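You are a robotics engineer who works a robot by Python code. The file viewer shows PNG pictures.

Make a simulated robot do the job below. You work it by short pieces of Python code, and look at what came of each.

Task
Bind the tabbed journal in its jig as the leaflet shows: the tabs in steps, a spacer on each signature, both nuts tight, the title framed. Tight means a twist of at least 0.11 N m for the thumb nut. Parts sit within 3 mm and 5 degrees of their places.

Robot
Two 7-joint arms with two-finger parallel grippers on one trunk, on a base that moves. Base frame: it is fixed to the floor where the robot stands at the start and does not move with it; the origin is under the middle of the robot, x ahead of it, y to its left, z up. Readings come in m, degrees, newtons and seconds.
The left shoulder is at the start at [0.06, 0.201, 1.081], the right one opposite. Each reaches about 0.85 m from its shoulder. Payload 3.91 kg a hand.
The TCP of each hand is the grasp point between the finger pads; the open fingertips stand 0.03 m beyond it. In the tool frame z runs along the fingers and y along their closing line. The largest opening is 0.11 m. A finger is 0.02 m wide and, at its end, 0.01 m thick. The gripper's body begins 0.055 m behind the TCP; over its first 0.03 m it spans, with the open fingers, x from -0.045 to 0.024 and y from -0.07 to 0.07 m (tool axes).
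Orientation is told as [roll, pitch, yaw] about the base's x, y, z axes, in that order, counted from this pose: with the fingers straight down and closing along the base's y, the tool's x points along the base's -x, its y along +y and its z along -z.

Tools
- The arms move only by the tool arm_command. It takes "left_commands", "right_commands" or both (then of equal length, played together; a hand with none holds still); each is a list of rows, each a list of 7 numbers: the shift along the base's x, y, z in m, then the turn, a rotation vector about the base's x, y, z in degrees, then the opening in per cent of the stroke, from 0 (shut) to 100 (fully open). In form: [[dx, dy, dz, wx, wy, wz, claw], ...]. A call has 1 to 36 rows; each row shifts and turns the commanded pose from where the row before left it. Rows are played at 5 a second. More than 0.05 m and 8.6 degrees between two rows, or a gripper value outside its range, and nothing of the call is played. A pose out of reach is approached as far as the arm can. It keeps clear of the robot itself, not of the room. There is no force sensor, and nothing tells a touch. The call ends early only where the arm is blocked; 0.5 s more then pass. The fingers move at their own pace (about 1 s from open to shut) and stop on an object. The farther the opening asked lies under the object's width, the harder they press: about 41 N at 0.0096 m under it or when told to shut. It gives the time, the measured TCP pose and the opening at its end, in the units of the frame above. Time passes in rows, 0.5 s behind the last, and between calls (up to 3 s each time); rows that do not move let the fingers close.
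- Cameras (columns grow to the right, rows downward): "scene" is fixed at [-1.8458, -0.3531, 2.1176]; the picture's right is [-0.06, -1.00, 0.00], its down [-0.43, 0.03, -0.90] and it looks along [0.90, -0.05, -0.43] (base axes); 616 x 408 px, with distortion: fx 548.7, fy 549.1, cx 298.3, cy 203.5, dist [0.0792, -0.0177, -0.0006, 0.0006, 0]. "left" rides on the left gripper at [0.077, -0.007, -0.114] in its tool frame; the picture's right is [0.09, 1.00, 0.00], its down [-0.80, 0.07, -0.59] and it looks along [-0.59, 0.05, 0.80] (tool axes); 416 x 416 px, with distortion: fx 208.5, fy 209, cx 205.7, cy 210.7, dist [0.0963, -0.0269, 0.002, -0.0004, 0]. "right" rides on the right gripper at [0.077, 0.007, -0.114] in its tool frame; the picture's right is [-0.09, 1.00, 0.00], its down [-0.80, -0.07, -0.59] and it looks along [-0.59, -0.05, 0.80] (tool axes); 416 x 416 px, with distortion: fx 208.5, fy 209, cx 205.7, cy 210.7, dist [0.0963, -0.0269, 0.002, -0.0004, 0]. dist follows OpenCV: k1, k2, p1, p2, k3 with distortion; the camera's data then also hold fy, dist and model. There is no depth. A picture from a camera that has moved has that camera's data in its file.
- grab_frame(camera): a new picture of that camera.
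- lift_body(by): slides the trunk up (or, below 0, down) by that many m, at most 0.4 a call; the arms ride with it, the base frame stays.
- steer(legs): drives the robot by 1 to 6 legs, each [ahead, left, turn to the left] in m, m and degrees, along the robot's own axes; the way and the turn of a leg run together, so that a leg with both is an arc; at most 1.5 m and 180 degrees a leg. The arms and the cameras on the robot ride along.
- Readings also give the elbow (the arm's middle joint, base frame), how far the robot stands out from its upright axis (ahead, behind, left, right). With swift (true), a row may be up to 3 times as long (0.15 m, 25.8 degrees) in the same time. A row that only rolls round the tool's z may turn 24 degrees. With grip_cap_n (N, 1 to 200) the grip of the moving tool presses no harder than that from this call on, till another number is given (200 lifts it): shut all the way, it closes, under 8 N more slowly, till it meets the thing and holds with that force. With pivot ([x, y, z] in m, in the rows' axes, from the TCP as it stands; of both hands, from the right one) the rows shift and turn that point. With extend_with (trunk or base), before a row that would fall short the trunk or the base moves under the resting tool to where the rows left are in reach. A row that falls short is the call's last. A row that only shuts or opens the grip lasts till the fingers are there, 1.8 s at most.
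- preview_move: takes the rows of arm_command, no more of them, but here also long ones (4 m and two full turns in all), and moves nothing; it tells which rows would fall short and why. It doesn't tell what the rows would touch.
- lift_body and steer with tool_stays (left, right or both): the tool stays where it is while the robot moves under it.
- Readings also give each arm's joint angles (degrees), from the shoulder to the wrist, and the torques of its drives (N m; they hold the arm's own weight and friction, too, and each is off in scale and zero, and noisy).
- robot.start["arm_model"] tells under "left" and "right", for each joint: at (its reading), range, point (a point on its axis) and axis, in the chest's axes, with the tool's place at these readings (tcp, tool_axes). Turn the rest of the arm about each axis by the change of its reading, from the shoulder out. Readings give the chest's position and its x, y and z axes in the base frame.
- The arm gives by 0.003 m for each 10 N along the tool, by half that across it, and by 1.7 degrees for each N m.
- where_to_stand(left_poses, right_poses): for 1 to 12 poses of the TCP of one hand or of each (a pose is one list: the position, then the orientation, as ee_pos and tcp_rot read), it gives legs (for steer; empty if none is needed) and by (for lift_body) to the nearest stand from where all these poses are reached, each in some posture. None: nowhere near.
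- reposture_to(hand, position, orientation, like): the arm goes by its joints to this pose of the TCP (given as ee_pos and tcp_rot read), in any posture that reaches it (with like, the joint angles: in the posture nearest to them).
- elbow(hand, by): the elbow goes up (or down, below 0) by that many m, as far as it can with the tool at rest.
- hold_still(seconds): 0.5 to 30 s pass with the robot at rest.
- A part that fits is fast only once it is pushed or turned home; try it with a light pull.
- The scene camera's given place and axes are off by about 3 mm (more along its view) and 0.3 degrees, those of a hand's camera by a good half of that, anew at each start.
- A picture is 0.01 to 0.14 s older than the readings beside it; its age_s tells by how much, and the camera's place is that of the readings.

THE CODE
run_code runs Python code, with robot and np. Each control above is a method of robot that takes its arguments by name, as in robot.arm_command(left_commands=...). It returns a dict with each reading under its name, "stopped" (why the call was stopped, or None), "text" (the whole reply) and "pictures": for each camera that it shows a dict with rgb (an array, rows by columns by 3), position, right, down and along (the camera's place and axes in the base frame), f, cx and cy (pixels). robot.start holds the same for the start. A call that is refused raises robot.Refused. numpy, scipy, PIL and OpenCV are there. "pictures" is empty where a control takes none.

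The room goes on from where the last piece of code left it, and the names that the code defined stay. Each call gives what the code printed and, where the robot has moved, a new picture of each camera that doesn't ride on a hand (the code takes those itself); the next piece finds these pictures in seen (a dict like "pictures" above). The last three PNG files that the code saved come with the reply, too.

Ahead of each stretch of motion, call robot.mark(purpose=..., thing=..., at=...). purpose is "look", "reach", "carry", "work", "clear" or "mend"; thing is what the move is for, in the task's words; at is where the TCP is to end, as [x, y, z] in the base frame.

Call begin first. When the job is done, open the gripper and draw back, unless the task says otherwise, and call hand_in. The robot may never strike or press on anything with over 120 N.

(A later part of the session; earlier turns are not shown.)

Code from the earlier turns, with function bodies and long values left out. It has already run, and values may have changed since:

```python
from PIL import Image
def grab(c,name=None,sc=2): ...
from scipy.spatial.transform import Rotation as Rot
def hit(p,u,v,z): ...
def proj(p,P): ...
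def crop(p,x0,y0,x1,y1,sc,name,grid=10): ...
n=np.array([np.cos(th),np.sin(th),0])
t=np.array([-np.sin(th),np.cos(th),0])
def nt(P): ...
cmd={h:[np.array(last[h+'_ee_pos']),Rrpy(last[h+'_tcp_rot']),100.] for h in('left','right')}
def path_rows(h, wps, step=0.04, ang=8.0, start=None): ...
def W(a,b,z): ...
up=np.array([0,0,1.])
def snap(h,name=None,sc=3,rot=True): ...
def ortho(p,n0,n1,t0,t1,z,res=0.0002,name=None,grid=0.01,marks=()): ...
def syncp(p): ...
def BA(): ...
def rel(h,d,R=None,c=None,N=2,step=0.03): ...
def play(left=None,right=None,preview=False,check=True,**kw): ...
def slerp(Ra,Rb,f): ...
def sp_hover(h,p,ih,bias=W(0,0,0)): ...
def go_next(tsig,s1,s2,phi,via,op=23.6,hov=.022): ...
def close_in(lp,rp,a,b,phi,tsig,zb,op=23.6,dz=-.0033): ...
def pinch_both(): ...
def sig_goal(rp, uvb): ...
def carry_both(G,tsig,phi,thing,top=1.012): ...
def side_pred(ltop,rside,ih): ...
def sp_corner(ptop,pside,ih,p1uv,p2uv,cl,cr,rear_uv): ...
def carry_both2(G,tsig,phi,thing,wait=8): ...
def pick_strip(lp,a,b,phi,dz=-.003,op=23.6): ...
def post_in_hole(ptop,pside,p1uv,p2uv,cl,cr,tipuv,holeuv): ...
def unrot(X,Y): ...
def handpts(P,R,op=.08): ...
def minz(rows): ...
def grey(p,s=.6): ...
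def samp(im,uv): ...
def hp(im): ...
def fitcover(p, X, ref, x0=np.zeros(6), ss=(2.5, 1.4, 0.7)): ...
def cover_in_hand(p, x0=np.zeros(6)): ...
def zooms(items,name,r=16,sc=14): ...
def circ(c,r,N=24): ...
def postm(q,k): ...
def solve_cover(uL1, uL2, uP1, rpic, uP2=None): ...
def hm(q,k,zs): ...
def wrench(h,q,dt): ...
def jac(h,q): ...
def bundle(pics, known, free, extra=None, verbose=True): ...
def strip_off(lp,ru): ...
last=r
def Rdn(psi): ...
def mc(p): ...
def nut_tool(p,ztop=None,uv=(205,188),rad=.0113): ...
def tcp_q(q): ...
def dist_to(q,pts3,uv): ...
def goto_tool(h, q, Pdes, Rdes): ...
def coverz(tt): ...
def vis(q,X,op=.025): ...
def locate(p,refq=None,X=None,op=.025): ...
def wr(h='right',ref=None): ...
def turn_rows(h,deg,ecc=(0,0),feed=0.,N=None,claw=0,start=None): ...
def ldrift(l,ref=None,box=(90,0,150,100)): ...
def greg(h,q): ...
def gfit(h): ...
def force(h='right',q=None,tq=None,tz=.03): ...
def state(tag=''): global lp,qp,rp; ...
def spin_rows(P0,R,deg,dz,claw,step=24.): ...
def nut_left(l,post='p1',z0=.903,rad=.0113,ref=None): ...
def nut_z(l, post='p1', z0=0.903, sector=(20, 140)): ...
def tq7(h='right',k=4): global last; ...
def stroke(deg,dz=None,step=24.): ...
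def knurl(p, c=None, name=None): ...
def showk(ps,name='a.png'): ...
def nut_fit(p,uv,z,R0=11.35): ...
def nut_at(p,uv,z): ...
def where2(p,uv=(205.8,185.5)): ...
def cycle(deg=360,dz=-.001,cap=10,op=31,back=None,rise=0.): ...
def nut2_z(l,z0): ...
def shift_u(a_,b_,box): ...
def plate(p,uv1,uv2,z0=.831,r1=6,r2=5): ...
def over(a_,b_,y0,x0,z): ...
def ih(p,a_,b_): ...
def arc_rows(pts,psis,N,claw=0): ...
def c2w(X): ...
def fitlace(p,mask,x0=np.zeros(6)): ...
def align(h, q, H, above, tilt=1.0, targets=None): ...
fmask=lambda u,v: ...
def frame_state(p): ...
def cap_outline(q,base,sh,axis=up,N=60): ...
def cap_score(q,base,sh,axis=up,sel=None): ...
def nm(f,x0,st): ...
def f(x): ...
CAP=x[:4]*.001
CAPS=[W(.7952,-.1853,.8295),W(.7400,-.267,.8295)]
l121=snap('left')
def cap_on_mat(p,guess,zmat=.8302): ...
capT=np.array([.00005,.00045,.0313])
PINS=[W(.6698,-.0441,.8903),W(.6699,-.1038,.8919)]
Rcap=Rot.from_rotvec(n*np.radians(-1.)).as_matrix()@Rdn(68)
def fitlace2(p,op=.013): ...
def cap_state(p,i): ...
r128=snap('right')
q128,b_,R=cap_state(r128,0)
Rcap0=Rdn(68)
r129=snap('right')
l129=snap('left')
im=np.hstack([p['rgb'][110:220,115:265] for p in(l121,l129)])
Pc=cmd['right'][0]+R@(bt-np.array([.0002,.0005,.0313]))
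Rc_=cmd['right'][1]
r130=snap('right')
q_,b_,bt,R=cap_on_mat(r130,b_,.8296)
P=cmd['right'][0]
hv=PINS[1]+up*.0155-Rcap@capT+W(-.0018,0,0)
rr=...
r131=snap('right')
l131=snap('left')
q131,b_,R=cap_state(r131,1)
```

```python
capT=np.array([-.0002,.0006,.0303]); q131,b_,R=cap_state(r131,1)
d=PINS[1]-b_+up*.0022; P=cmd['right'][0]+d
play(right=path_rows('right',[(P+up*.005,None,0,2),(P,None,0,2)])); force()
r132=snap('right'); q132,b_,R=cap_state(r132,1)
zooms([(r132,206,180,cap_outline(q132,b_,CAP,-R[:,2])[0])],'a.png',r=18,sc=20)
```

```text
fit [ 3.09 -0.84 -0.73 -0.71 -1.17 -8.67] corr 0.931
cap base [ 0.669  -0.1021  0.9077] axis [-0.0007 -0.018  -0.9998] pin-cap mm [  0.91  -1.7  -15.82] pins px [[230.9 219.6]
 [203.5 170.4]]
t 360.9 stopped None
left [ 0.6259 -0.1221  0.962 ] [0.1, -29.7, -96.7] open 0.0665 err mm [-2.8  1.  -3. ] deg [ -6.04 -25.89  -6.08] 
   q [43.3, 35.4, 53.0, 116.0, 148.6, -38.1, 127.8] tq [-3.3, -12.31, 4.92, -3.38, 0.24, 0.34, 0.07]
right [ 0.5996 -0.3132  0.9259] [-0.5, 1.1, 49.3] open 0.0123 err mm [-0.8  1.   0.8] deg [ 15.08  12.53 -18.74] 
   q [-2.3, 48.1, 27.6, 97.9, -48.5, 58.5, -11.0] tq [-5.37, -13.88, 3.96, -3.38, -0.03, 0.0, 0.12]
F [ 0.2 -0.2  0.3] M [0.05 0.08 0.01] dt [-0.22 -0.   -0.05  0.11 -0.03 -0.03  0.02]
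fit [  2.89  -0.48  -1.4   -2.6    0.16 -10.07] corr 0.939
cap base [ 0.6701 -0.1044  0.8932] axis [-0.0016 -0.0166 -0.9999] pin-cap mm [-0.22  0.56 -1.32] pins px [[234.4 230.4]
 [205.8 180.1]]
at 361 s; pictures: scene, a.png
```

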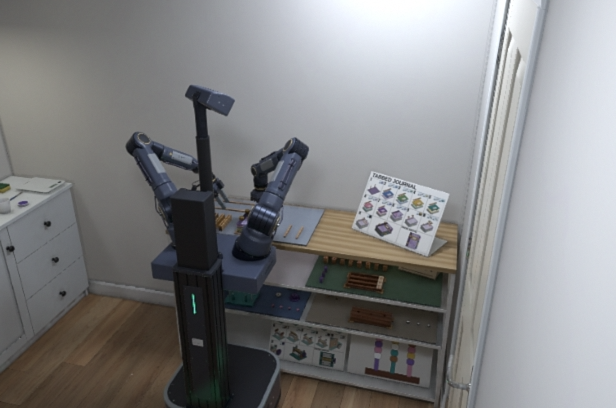

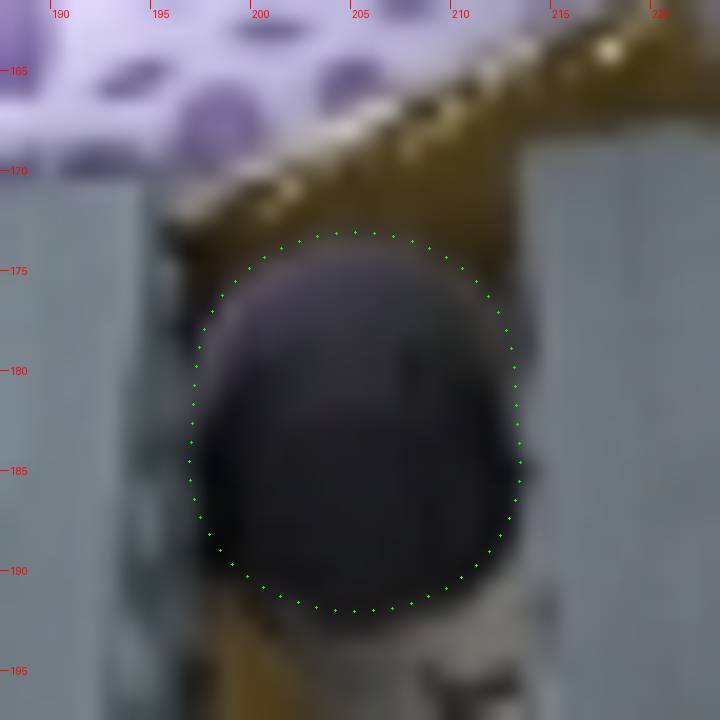

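```python
robot.mark(purpose='work',thing='cap',at=(cmd['right'][0]-up*.008).round(3).tolist())
P=cmd['right'][0]+W(-.0002,.0002,0)
play(right=path_rows('right',[(P-up*.007,None,0,4),(P-up*.0115,None,0,3)])); force()
r133=snap('right'); l133=snap('left'); q133,b_,R=cap_state(r133,1)
zooms([(r133,206,180,cap_outline(q133,b_,CAP,-R[:,2])[0]),(l133,203,205)],'a.png',r=20,sc=18)
```

```text
t 362.4 stopped None
left [ 0.6257 -0.1222  0.9621] [0.1, -29.7, -96.7] open 0.0665 err mm [-3.   0.9 -2.9] deg [ -6.04 -25.89  -6.08] 
   q [43.3, 35.4, 53.0, 115.9, 148.6, -38.1, 127.8] tq [-3.31, -12.29, 4.68, -3.88, 0.17, 0.38, 0.08]
right [ 0.6004 -0.3131  0.9184] [-0.6, 1.2, 49.2] open 0.0123 err mm [0.1 0.8 4.8] deg [ 14.96  12.49 -18.85] 
   q [-2.3, 49.0, 26.9, 98.0, -49.3, 57.3, -10.6] tq [-4.97, -10.29, 3.25, -2.45, 0.26, -0.47, 0.06]
F [-0.8 -2.5  8.4] M [ 0.02 -0.17 -0.02] dt [ 0.22  3.69 -0.76  0.96  0.27 -0.5  -0.04]
fit [ 1.59  4.77  2.14 21.97  1.38 -9.87] corr 0.945
cap base [ 0.6703 -0.104   0.8862] axis [ 0.012  -0.0406 -0.9991] pin-cap mm [-0.37  0.22  5.74] pins px [[235.2 236.2]
 [205.6 183.9]]
at 362 s; pictures: scene, a.png
```

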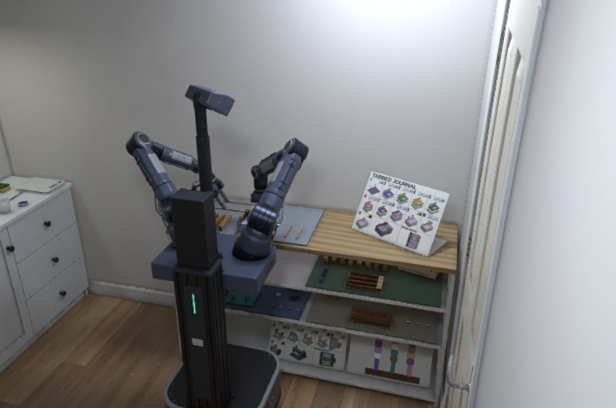

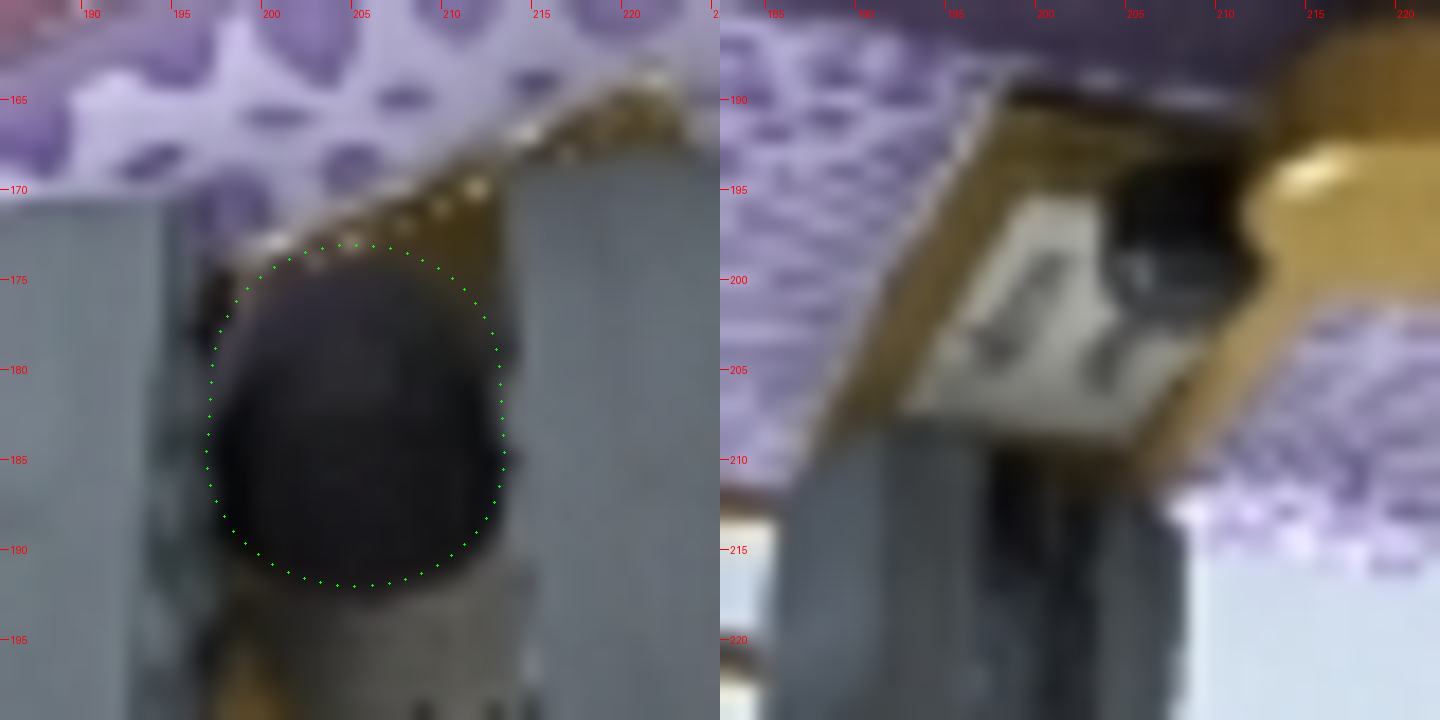

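```python
play(right=rel('right',up*.0066,N=3)); force()
r134=snap('right'); l134=snap('left'); q134,b_,R=cap_state(r134,1)
zooms([(r134,206,180,cap_outline(q134,b_,CAP,-R[:,2])[0]),(l134,203,205)],'a.png',r=20,sc=18)
```

```text
t 363.3 stopped None
left [ 0.6259 -0.122   0.9621] [0.1, -29.7, -96.7] open 0.0665 err mm [-2.8  1.1 -2.9] deg [ -6.04 -25.89  -6.08] 
   q [43.3, 35.4, 53.0, 115.9, 148.6, -38.2, 127.8] tq [-2.87, -12.9, 5.26, -3.2, 0.2, 0.38, 0.04]
right [ 0.6002 -0.3131  0.9214] [-0.5, 1.1, 49.2] open 0.0123 err mm [-0.1  0.8  1.2] deg [ 15.09  12.52 -18.84] 
   q [-2.4, 48.7, 27.1, 97.9, -48.9, 57.8, -10.9] tq [-5.37, -14.01, 4.14, -3.79, 0.1, 0.16, 0.04]
F [-0.2  0.  -1.4] M [ 0.02 -0.21 -0.04] dt [-0.2  -0.06  0.13 -0.35  0.1   0.13 -0.06]
fit [ 0.86 -1.17 -2.35 -1.3  -0.66 -6.18] corr 0.943
cap base [ 0.6704 -0.1044  0.8885] axis [-0.0001 -0.019  -0.9998] pin-cap mm [-0.51  0.58  3.44] pins px [[235.4 233.8]
 [206.1 182.8]]
at 363 s; pictures: scene, a.png
```

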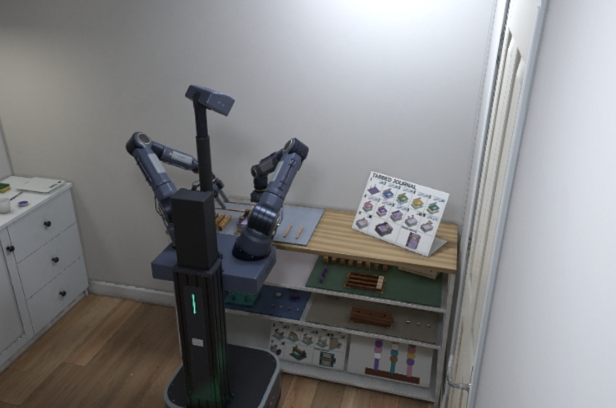

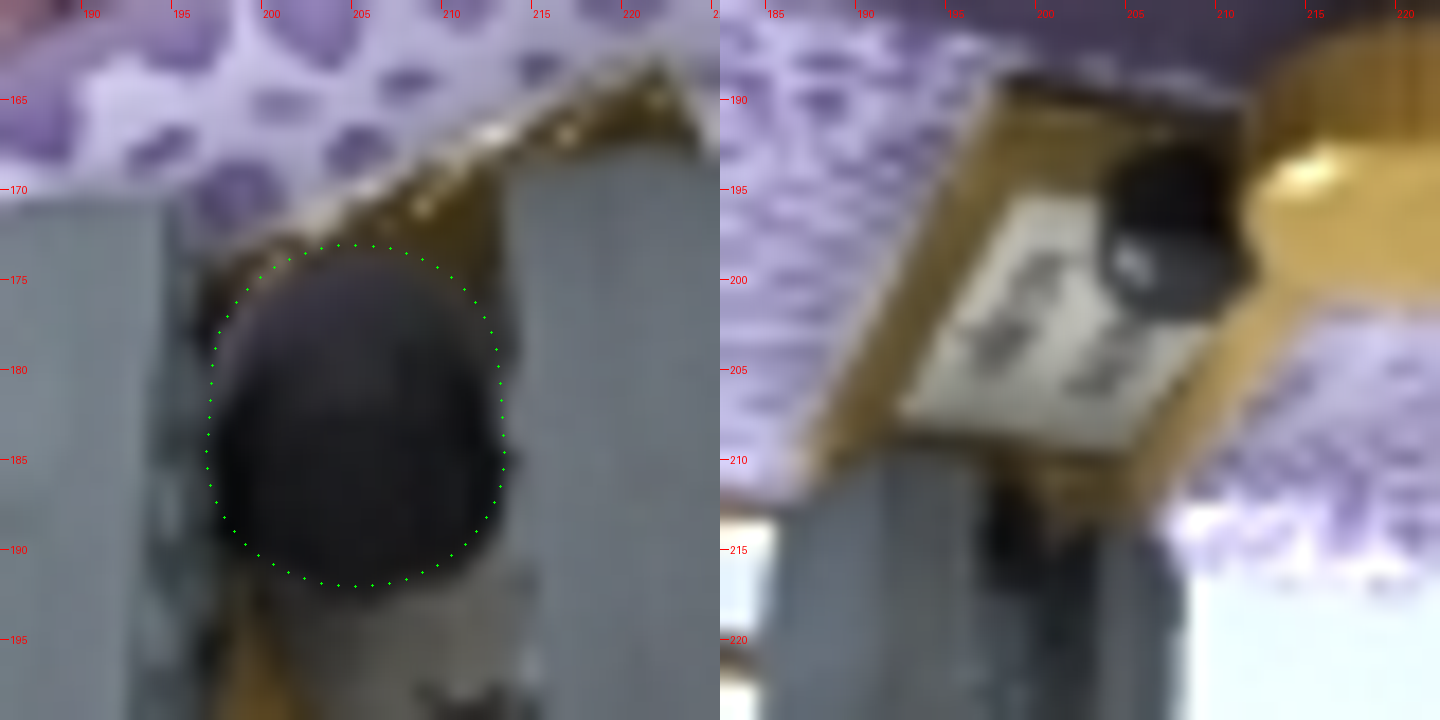

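```python
P,R,_=cmd['right']; dR=Rot.from_rotvec(n*np.radians(1.2)).as_matrix(); piv=P+R@capT; P2=piv+dR@(P-piv)+W(-.0003,0,0); R2=dR@R
play(right=path_rows('right',[(P2-up*.004,R2,0,2),(P2-up*.0102,R2,0,3)])); force()
r135=snap('right'); l135=snap('left'); q135,b_,R=cap_state(r135,1)
zooms([(r135,206,180,cap_outline(q135,b_,CAP,-R[:,2])[0]),(l135,203,205)],'a.png',r=20,sc=18)
```

```text
t 364.5 stopped None
left [ 0.6254 -0.1221  0.9621] [0.1, -29.7, -96.7] open 0.0665 err mm [-3.3  1.  -2.9] deg [ -6.04 -25.89  -6.08] 
   q [43.3, 35.5, 52.9, 115.9, 148.5, -38.1, 127.8] tq [-3.66, -12.0, 4.65, -3.55, 0.2, 0.31, 0.04]
right [ 0.5999 -0.3158  0.917 ] [-0.2, 0.1, 49.1] open 0.0123 err mm [ 0.1 -1.4  7. ] deg [ 15.06  12.81 -18.6 ] 
   q [-1.5, 48.8, 27.1, 98.3, -49.0, 56.4, -11.2] tq [-3.79, -7.18, 1.41, -1.6, -0.05, -0.65, 0.08]
F [-2.6 -2.6 17.4] M [ 0.1  -0.14 -0.01] dt [ 1.39  6.78 -2.62  1.79 -0.05 -0.66 -0.02]
fit [  1.97   4.86   0.67  26.23   2.4  -12.74] corr 0.943
cap base [ 0.6699 -0.104   0.8863] axis [ 0.0139 -0.0266 -0.9995] pin-cap mm [0.05 0.23 5.64] pins px [[234.6 235.8]
 [205.2 184.1]]
at 365 s; pictures: scene, a.png
```

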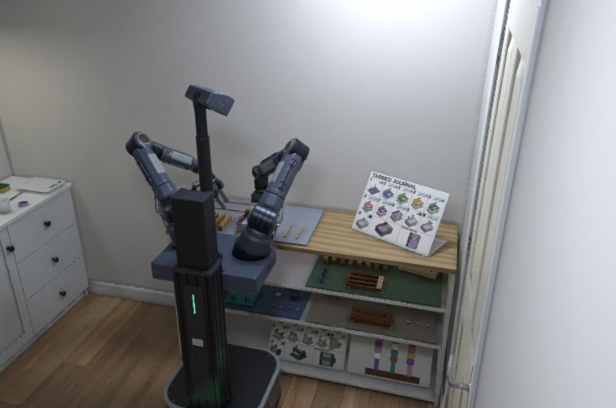

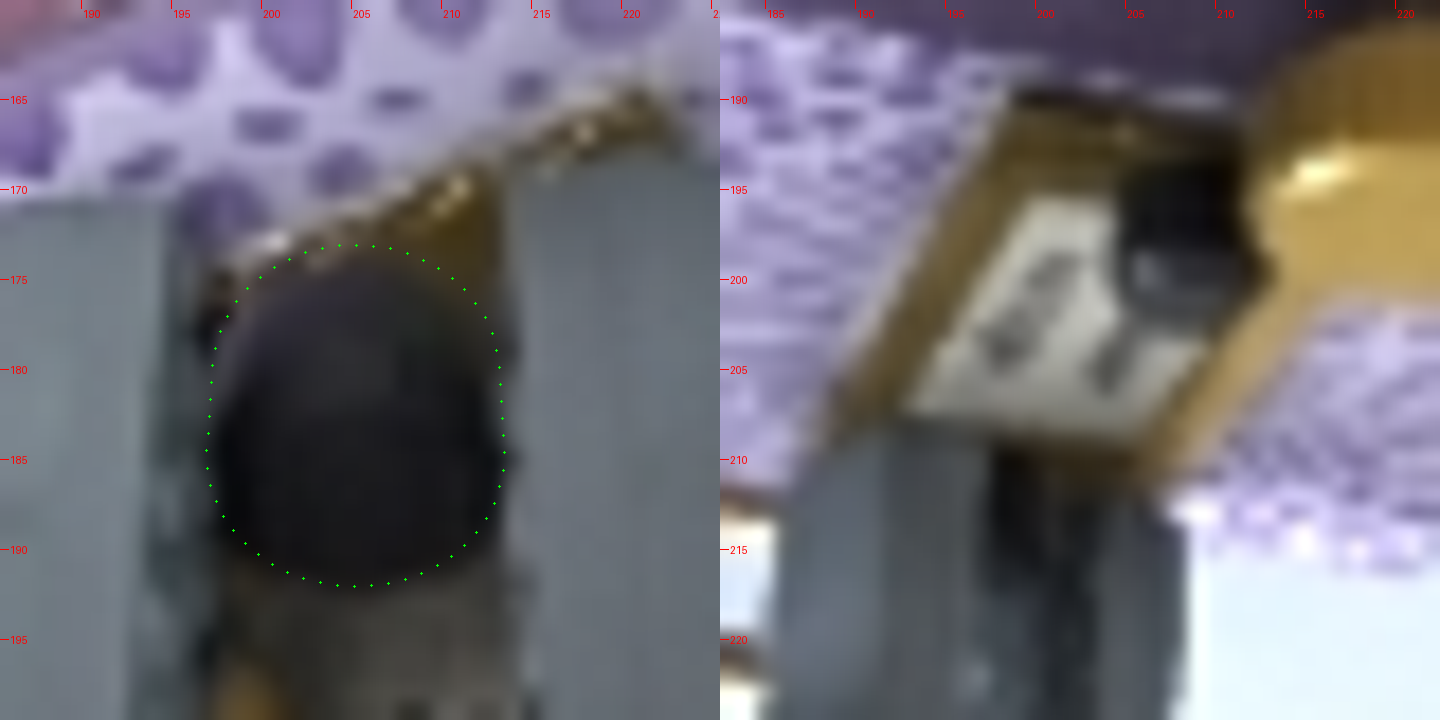

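```python
play(right=rel('right',up*.0098,N=3)); force()
r136=snap('right'); l136=snap('left'); q136,b_,R=cap_state(r136,1)
zooms([(r136,206,180,cap_outline(q136,b_,CAP,-R[:,2])[0]),(l136,203,205)],'a.png',r=20,sc=18)
```

```text
t 365.6 stopped None
left [ 0.626  -0.122   0.9622] [0.1, -29.7, -96.7] open 0.0665 err mm [-2.7  1.1 -2.8] deg [ -6.04 -25.89  -6.08] 
   q [43.4, 35.4, 53.0, 115.9, 148.6, -38.2, 127.8] tq [-3.24, -12.37, 4.77, -3.26, 0.22, 0.33, 0.07]
right [ 0.5991 -0.3134  0.9209] [-0.2, 0.2, 49.0] open 0.0123 err mm [-0.7  1.   1.1] deg [ 14.98  12.85 -18.71] 
   q [-1.8, 48.3, 27.2, 98.6, -48.6, 56.7, -11.1] tq [-5.42, -14.45, 4.47, -3.9, 0.14, 0.13, 0.03]
F [-0.   0.1 -2.7] M [-0.03 -0.2  -0.05] dt [-0.27 -0.58  0.46 -0.47  0.14  0.11 -0.07]
fit [  5.4    0.32  -1.86   3.92  -7.61 -16.51] corr 0.942
cap base [ 0.6702 -0.104   0.887 ] axis [-0.0041 -0.0085 -1.    ] pin-cap mm [-0.3   0.23  4.89] pins px [[234.7 234.4]
 [205.7 183.5]]
at 366 s; pictures: scene, a.png
```

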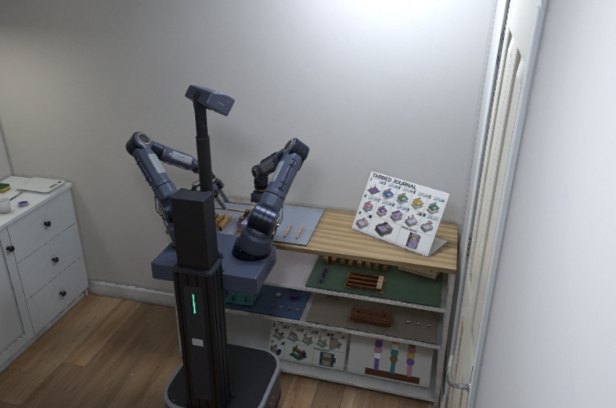

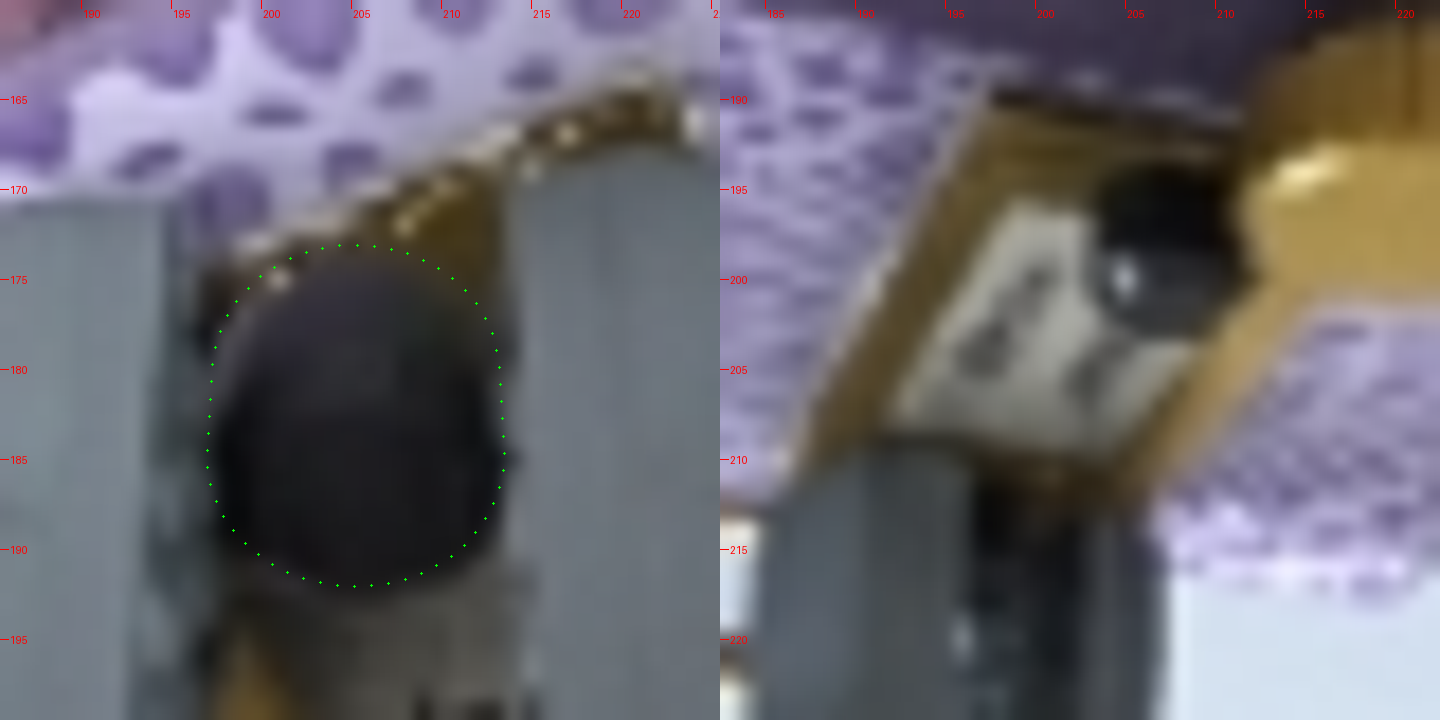

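```python
play(right=rel('right',up*.0012,N=1)); force()
r137=snap('right'); l137=snap('left'); q137,b_,R=cap_state(r137,1)
zooms([(r137,206,180,cap_outline(q137,b_,CAP,-R[:,2])[0]),(l137,203,205)],'a.png',r=20,sc=18)
```

```text
t 366.0 stopped None
left [ 0.6259 -0.1221  0.9622] [0.1, -29.7, -96.7] open 0.0665 err mm [-2.8  1.  -2.8] deg [ -6.04 -25.89  -6.08] 
   q [43.3, 35.4, 53.0, 116.0, 148.6, -38.2, 127.8] tq [-3.19, -12.41, 5.06, -3.31, 0.21, 0.33, 0.09]
right [ 0.5985 -0.3144  0.9216] [-0.3, 0.2, 49.0] open 0.0123 err mm [-1.3  0.   0.6] deg [ 14.93  12.76 -18.71] 
   q [-1.8, 48.2, 27.3, 98.6, -48.5, 56.8, -11.2] tq [-5.72, -14.39, 4.37, -3.9, 0.11, 0.11, 0.06]
F [-0.  -0.2 -2.4] M [ 0.05 -0.15 -0.03] dt [-0.58 -0.53  0.35 -0.47  0.11  0.09 -0.04]
fit [  3.59  -1.96  -3.28  -5.42  -2.03 -14.18] corr 0.94
cap base [ 0.6702 -0.1041  0.8873] axis [-0.0012  0.003  -1.    ] pin-cap mm [-0.28  0.31  4.61] pins px [[234.7 233.7]
 [205.8 183.5]]
at 366 s; pictures: scene, a.png
```

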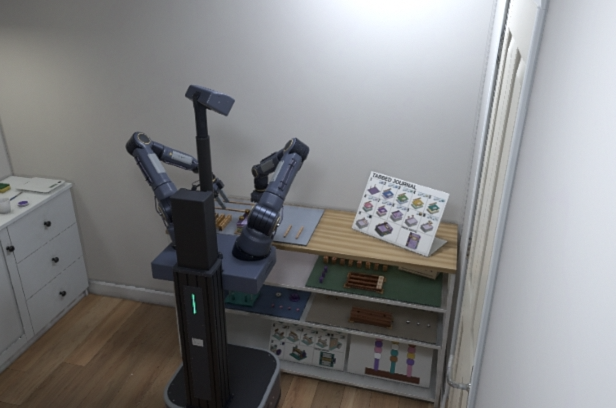

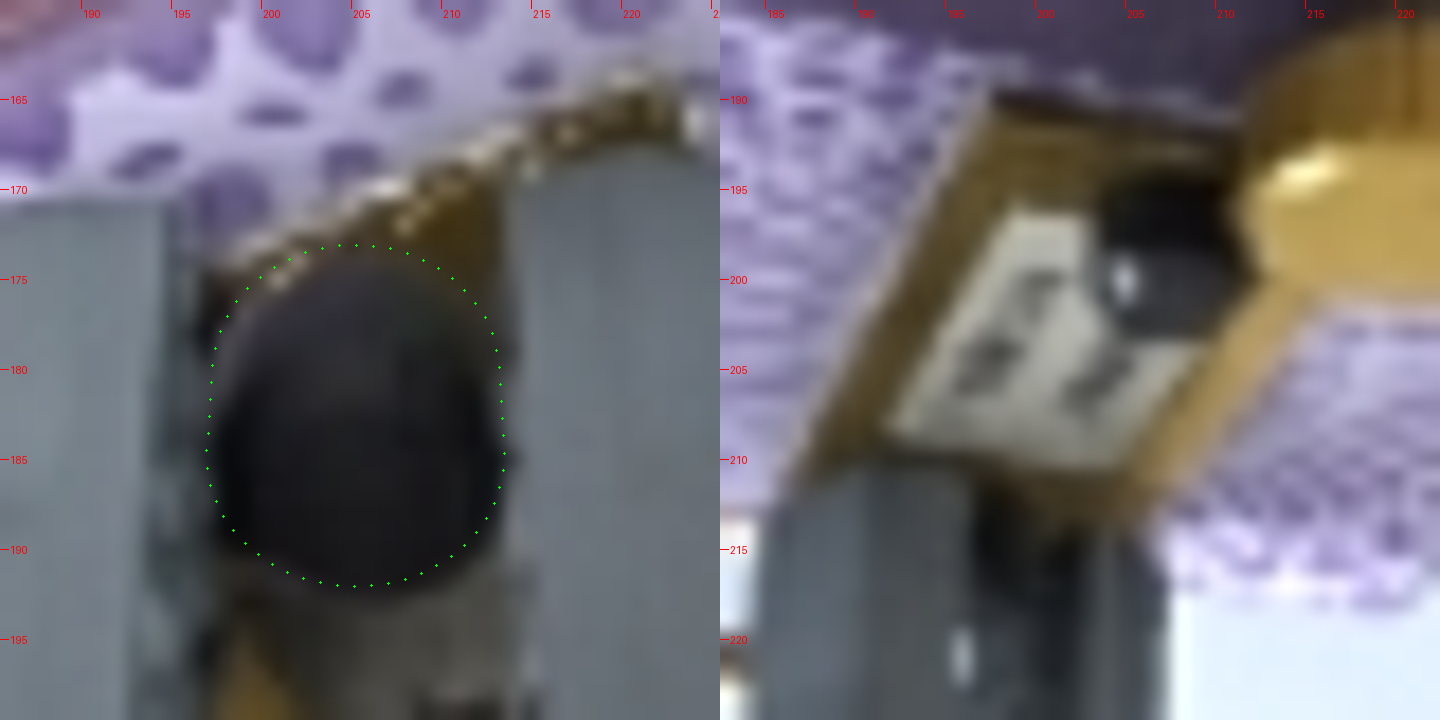

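```python
P,R,_=cmd['right']
play(right=path_rows('right',[(P-up*.004,None,0,2),(P-up*.010,None,0,2)]),quiet=True); force()
r138=snap('right'); q138,b_,R_=cap_state(r138,1)
fin=W(.62,-.21,.985); Rfin=Rot.from_rotvec(n*np.radians(14)).as_matrix()@Rdn(80)
robot.mark(purpose='clear',thing='cap',at=fin.round(3).tolist())
P0=P-up*.0045
rr=[(P0,R,0),(P0,R,0),(P0,R,22)]+path_rows('right',[(P0+up*.022,R,30,2),(W(.645,-.15,.972),slerp(R,Rfin,.5),100),(fin,Rfin,100)],step=.035,start=(P0,R,22))
lr=[(cmd['left'][0],cmd['left'][1],60)]*5+[(cmd['left'][0],cmd['left'][1],100)]
play(left=lr,right=rr)
r139=snap('right'); l139=snap('left')
crop(r139,90,90,330,245,6,'a.png',grid=0); crop(l139,110,100,280,240,7,'b.png',grid=0)
```

```text
F [-1.7 -2.4 13.8] M [-0.03 -0.15 -0.05] dt [ 1.18  5.49 -1.76  1.56  0.11 -0.61 -0.06]
fit [  2.74   4.83   1.45  31.65   3.37 -14.72] corr 0.943
cap base [ 0.6703 -0.1041  0.887 ] axis [ 0.0169 -0.0303 -0.9994] pin-cap mm [-0.39  0.26  4.89] pins px [[234.9 235.3]
 [205.7 183.4]]
t 370.0 stopped None
left [ 0.6267 -0.1238  0.9639] [-0.2, -29.8, -96.6] open 0.1098 err mm [-2.  -0.7 -1.1] deg [ -6.13 -25.62  -6.1 ] 
   q [43.3, 35.5, 53.1, 115.6, 148.8, -38.5, 127.8] tq [-3.33, -12.98, 5.48, -3.11, 0.25, 0.38, 0.08]
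right [ 0.5172 -0.3976  0.9858] [2.3, -13.6, 60.9] open 0.1101 err mm [-2.7  0.1  0.8] deg [ 13.43  19.36 -13.47] 
   q [29.6, 27.2, 43.2, 112.5, -31.5, 52.5, -48.8] tq [-4.01, -10.43, 3.62, -4.22, 0.12, -0.02, 0.09]
at 370 s; pictures: scene, a.png, b.png
```

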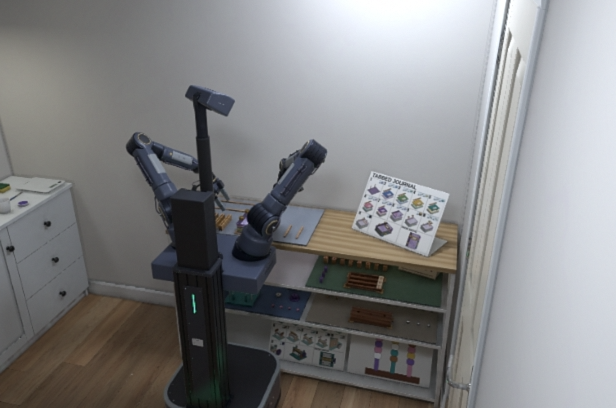

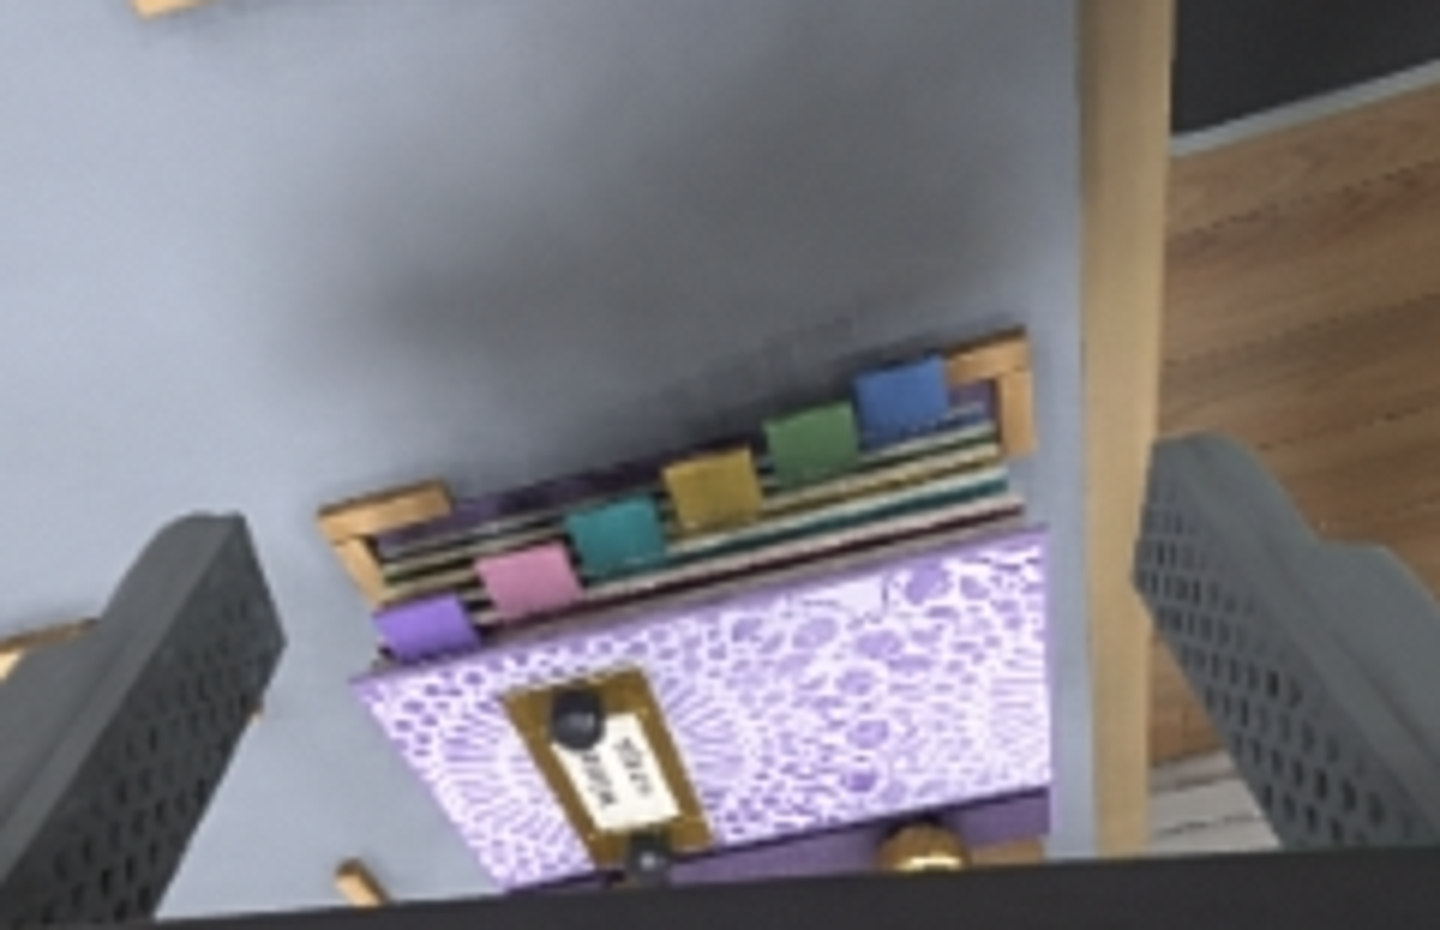

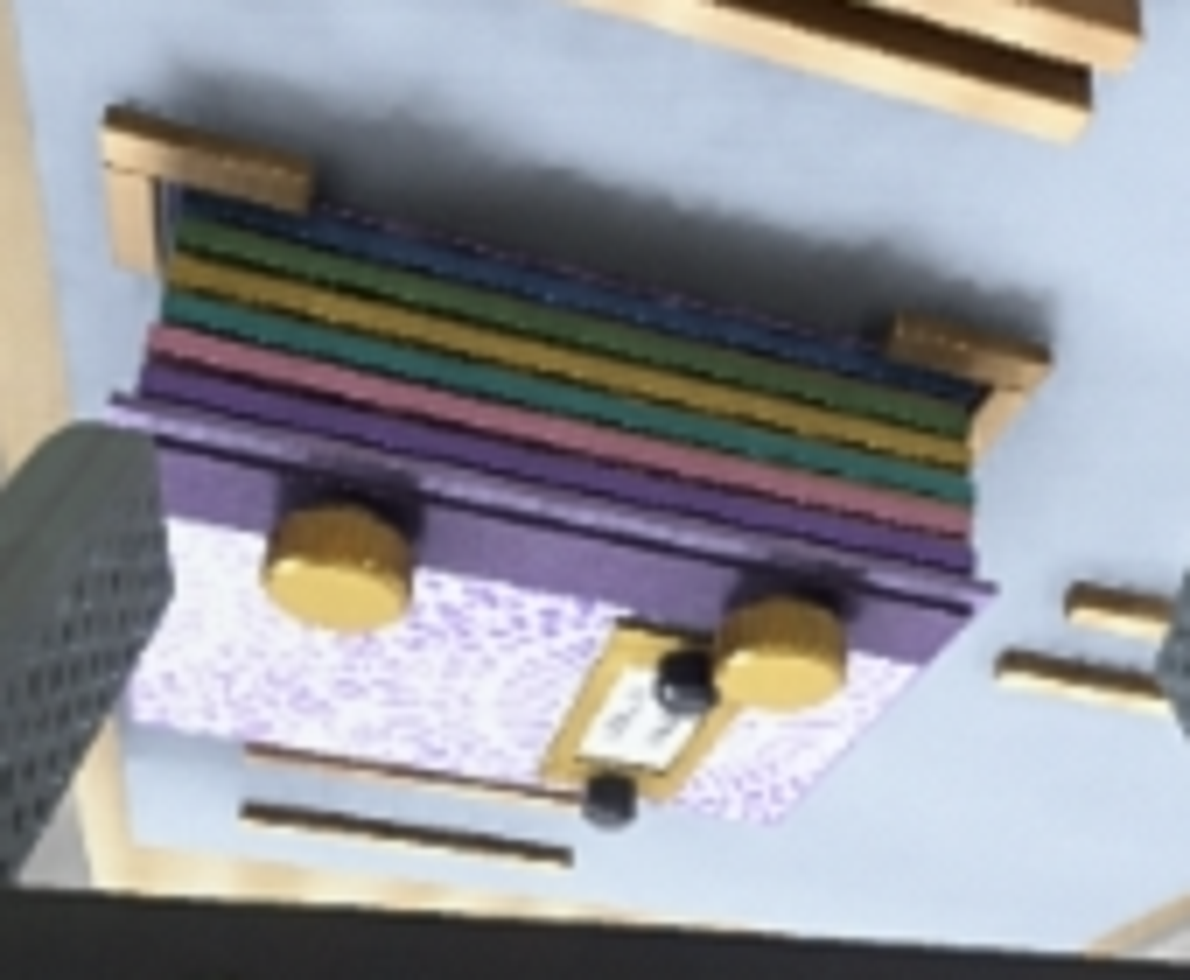

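```python
zooms([(r139,149,203),(r139,264,177),(r139,186,209),(r139,198,231),(l139,126,157),(l139,252,184),(l139,221,217),(l139,202,205)],'a.png',r=14,sc=13)
def px(x0,y0,sc,X_,Y_): return (x0+X_/sc-.5,y0+Y_/sc-.5)
R_=lambda X_,Y_:px(90,90,6,X_,Y_); L_=lambda X_,Y_:px(110,100,7,X_,Y_)
qs,Xs=bundle([l139,r139],dict(),dict(
  farFore=(W(.718,-.122,.885),[L_(776,824),R_(350,683)]),
  capR=(W(.67,-.104,.895),[L_(609,811),R_(577,730)]),
  capL=(W(.67,-.044,.893),[L_(683,696),R_(650,870)]),
  frFarR=(W(.687,-.111,.887),[L_(660,803),R_(499,695)]),
  frNearR=(W(.653,-.111,.887),[L_(539,778),R_(640,668)])))
ql,qr=qs
for nm,q_,uv,z in(('cover near fore',qr,R_(1049,524),.885),('cover near spine',ql,L_(108,402),.882),('cover far spine',ql,L_(998,590),.882),('nut1',ql,L_(338,599),.9008),('nut2',ql,L_(781,678),.9008)): print(nm,nt(hit(q_,*uv,z)))
Image.fromarray(np.hstack([ortho(qr,.53,.75,-.16,.02,.8335,res=.0003),ortho(qr,.53,.75,-.16,.02,.885,res=.0003)])).save('b.png')
s139=grab('scene'); crop(s139,150,150,480,330,4,'c.png',grid=0)
```

```text
cams [ 0.8 -0.2  0.5  0.5  0.3 -0.4 -0.8  0.2 -0.5  0.5 -0.8 -1.2] res [-0.2 -0.1 -0.1  0.1  0.   0.   0.  -0.   0.3  0.1  0.3 -0.2  0.3  0.2  0.3 -0.2 -0.4 -0.2 -0.3  0.1]
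farFore [ 0.716  -0.1225  0.8834]
capR [ 0.6685 -0.1038  0.8951]
capL [ 0.6685 -0.0431  0.8943]
frFarR [ 0.6836 -0.1127  0.8874]
frNearR [ 0.6518 -0.11    0.8866]
cover near fore [ 0.5597 -0.1232  0.885 ]
cover near spine [ 0.5622 -0.0036  0.882 ]
cover far spine [ 0.7162 -0.0042  0.882 ]
nut1 [ 0.6006 -0.0181  0.9008]
nut2 [ 0.6792 -0.0173  0.9008]
at 370 s; pictures: a.png, b.png, c.png
```

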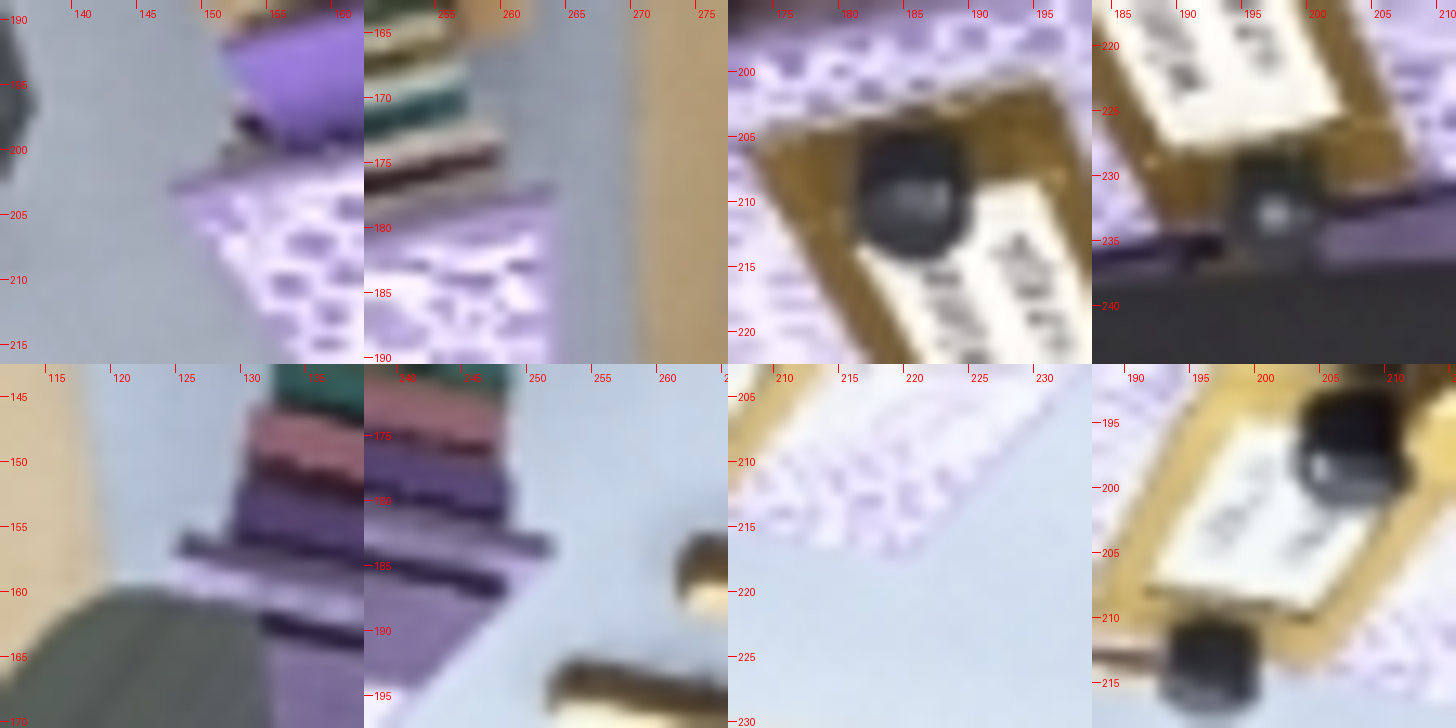

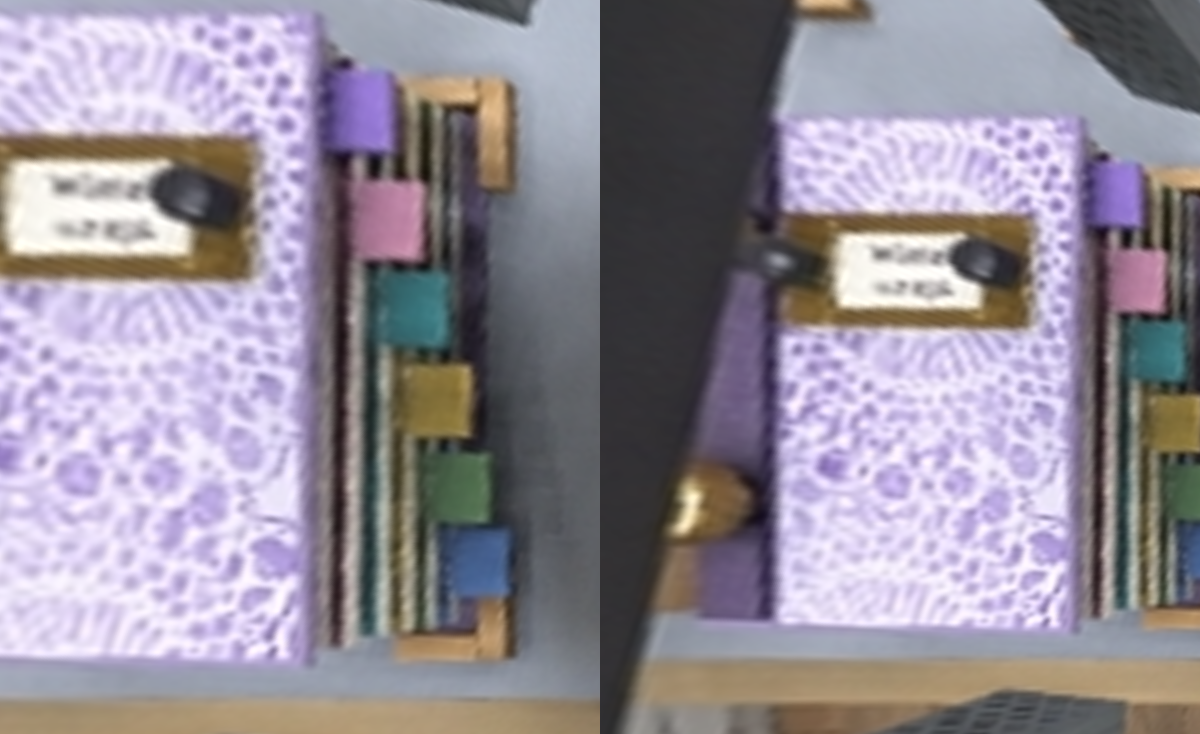

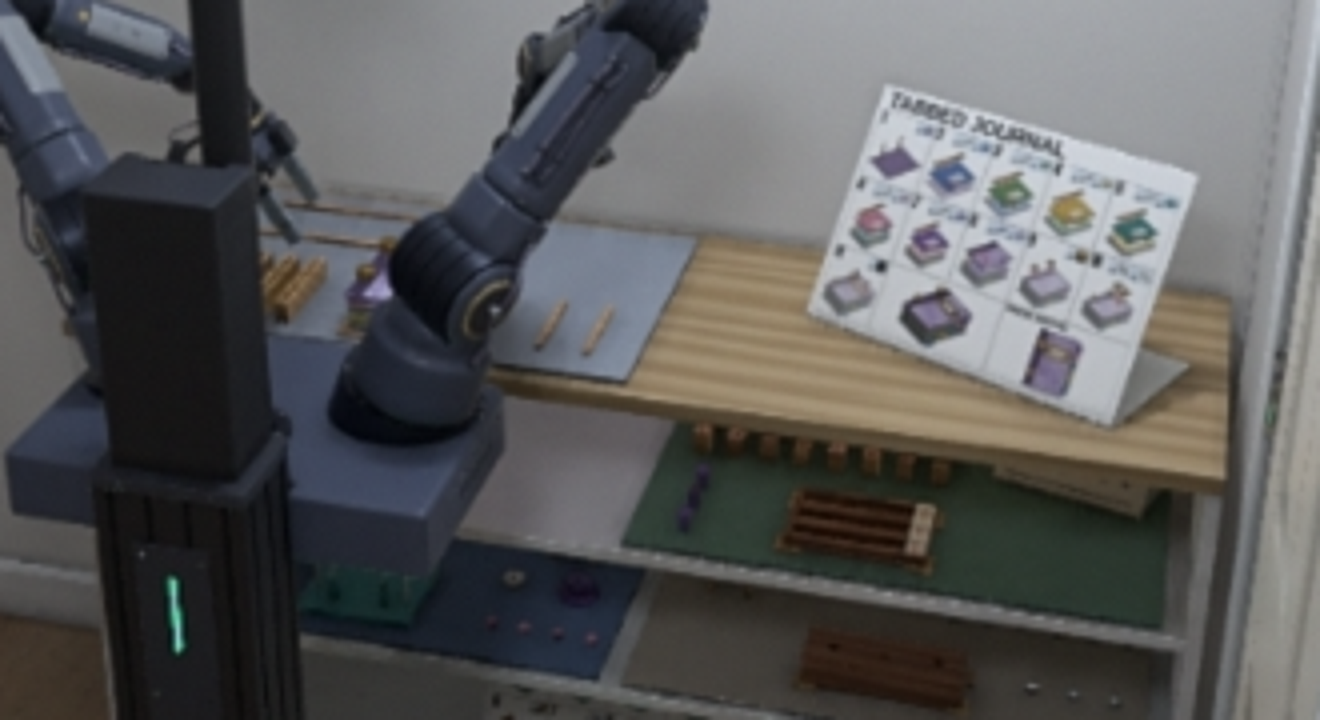

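Request:
hand_in()

```text
Handed in.
```

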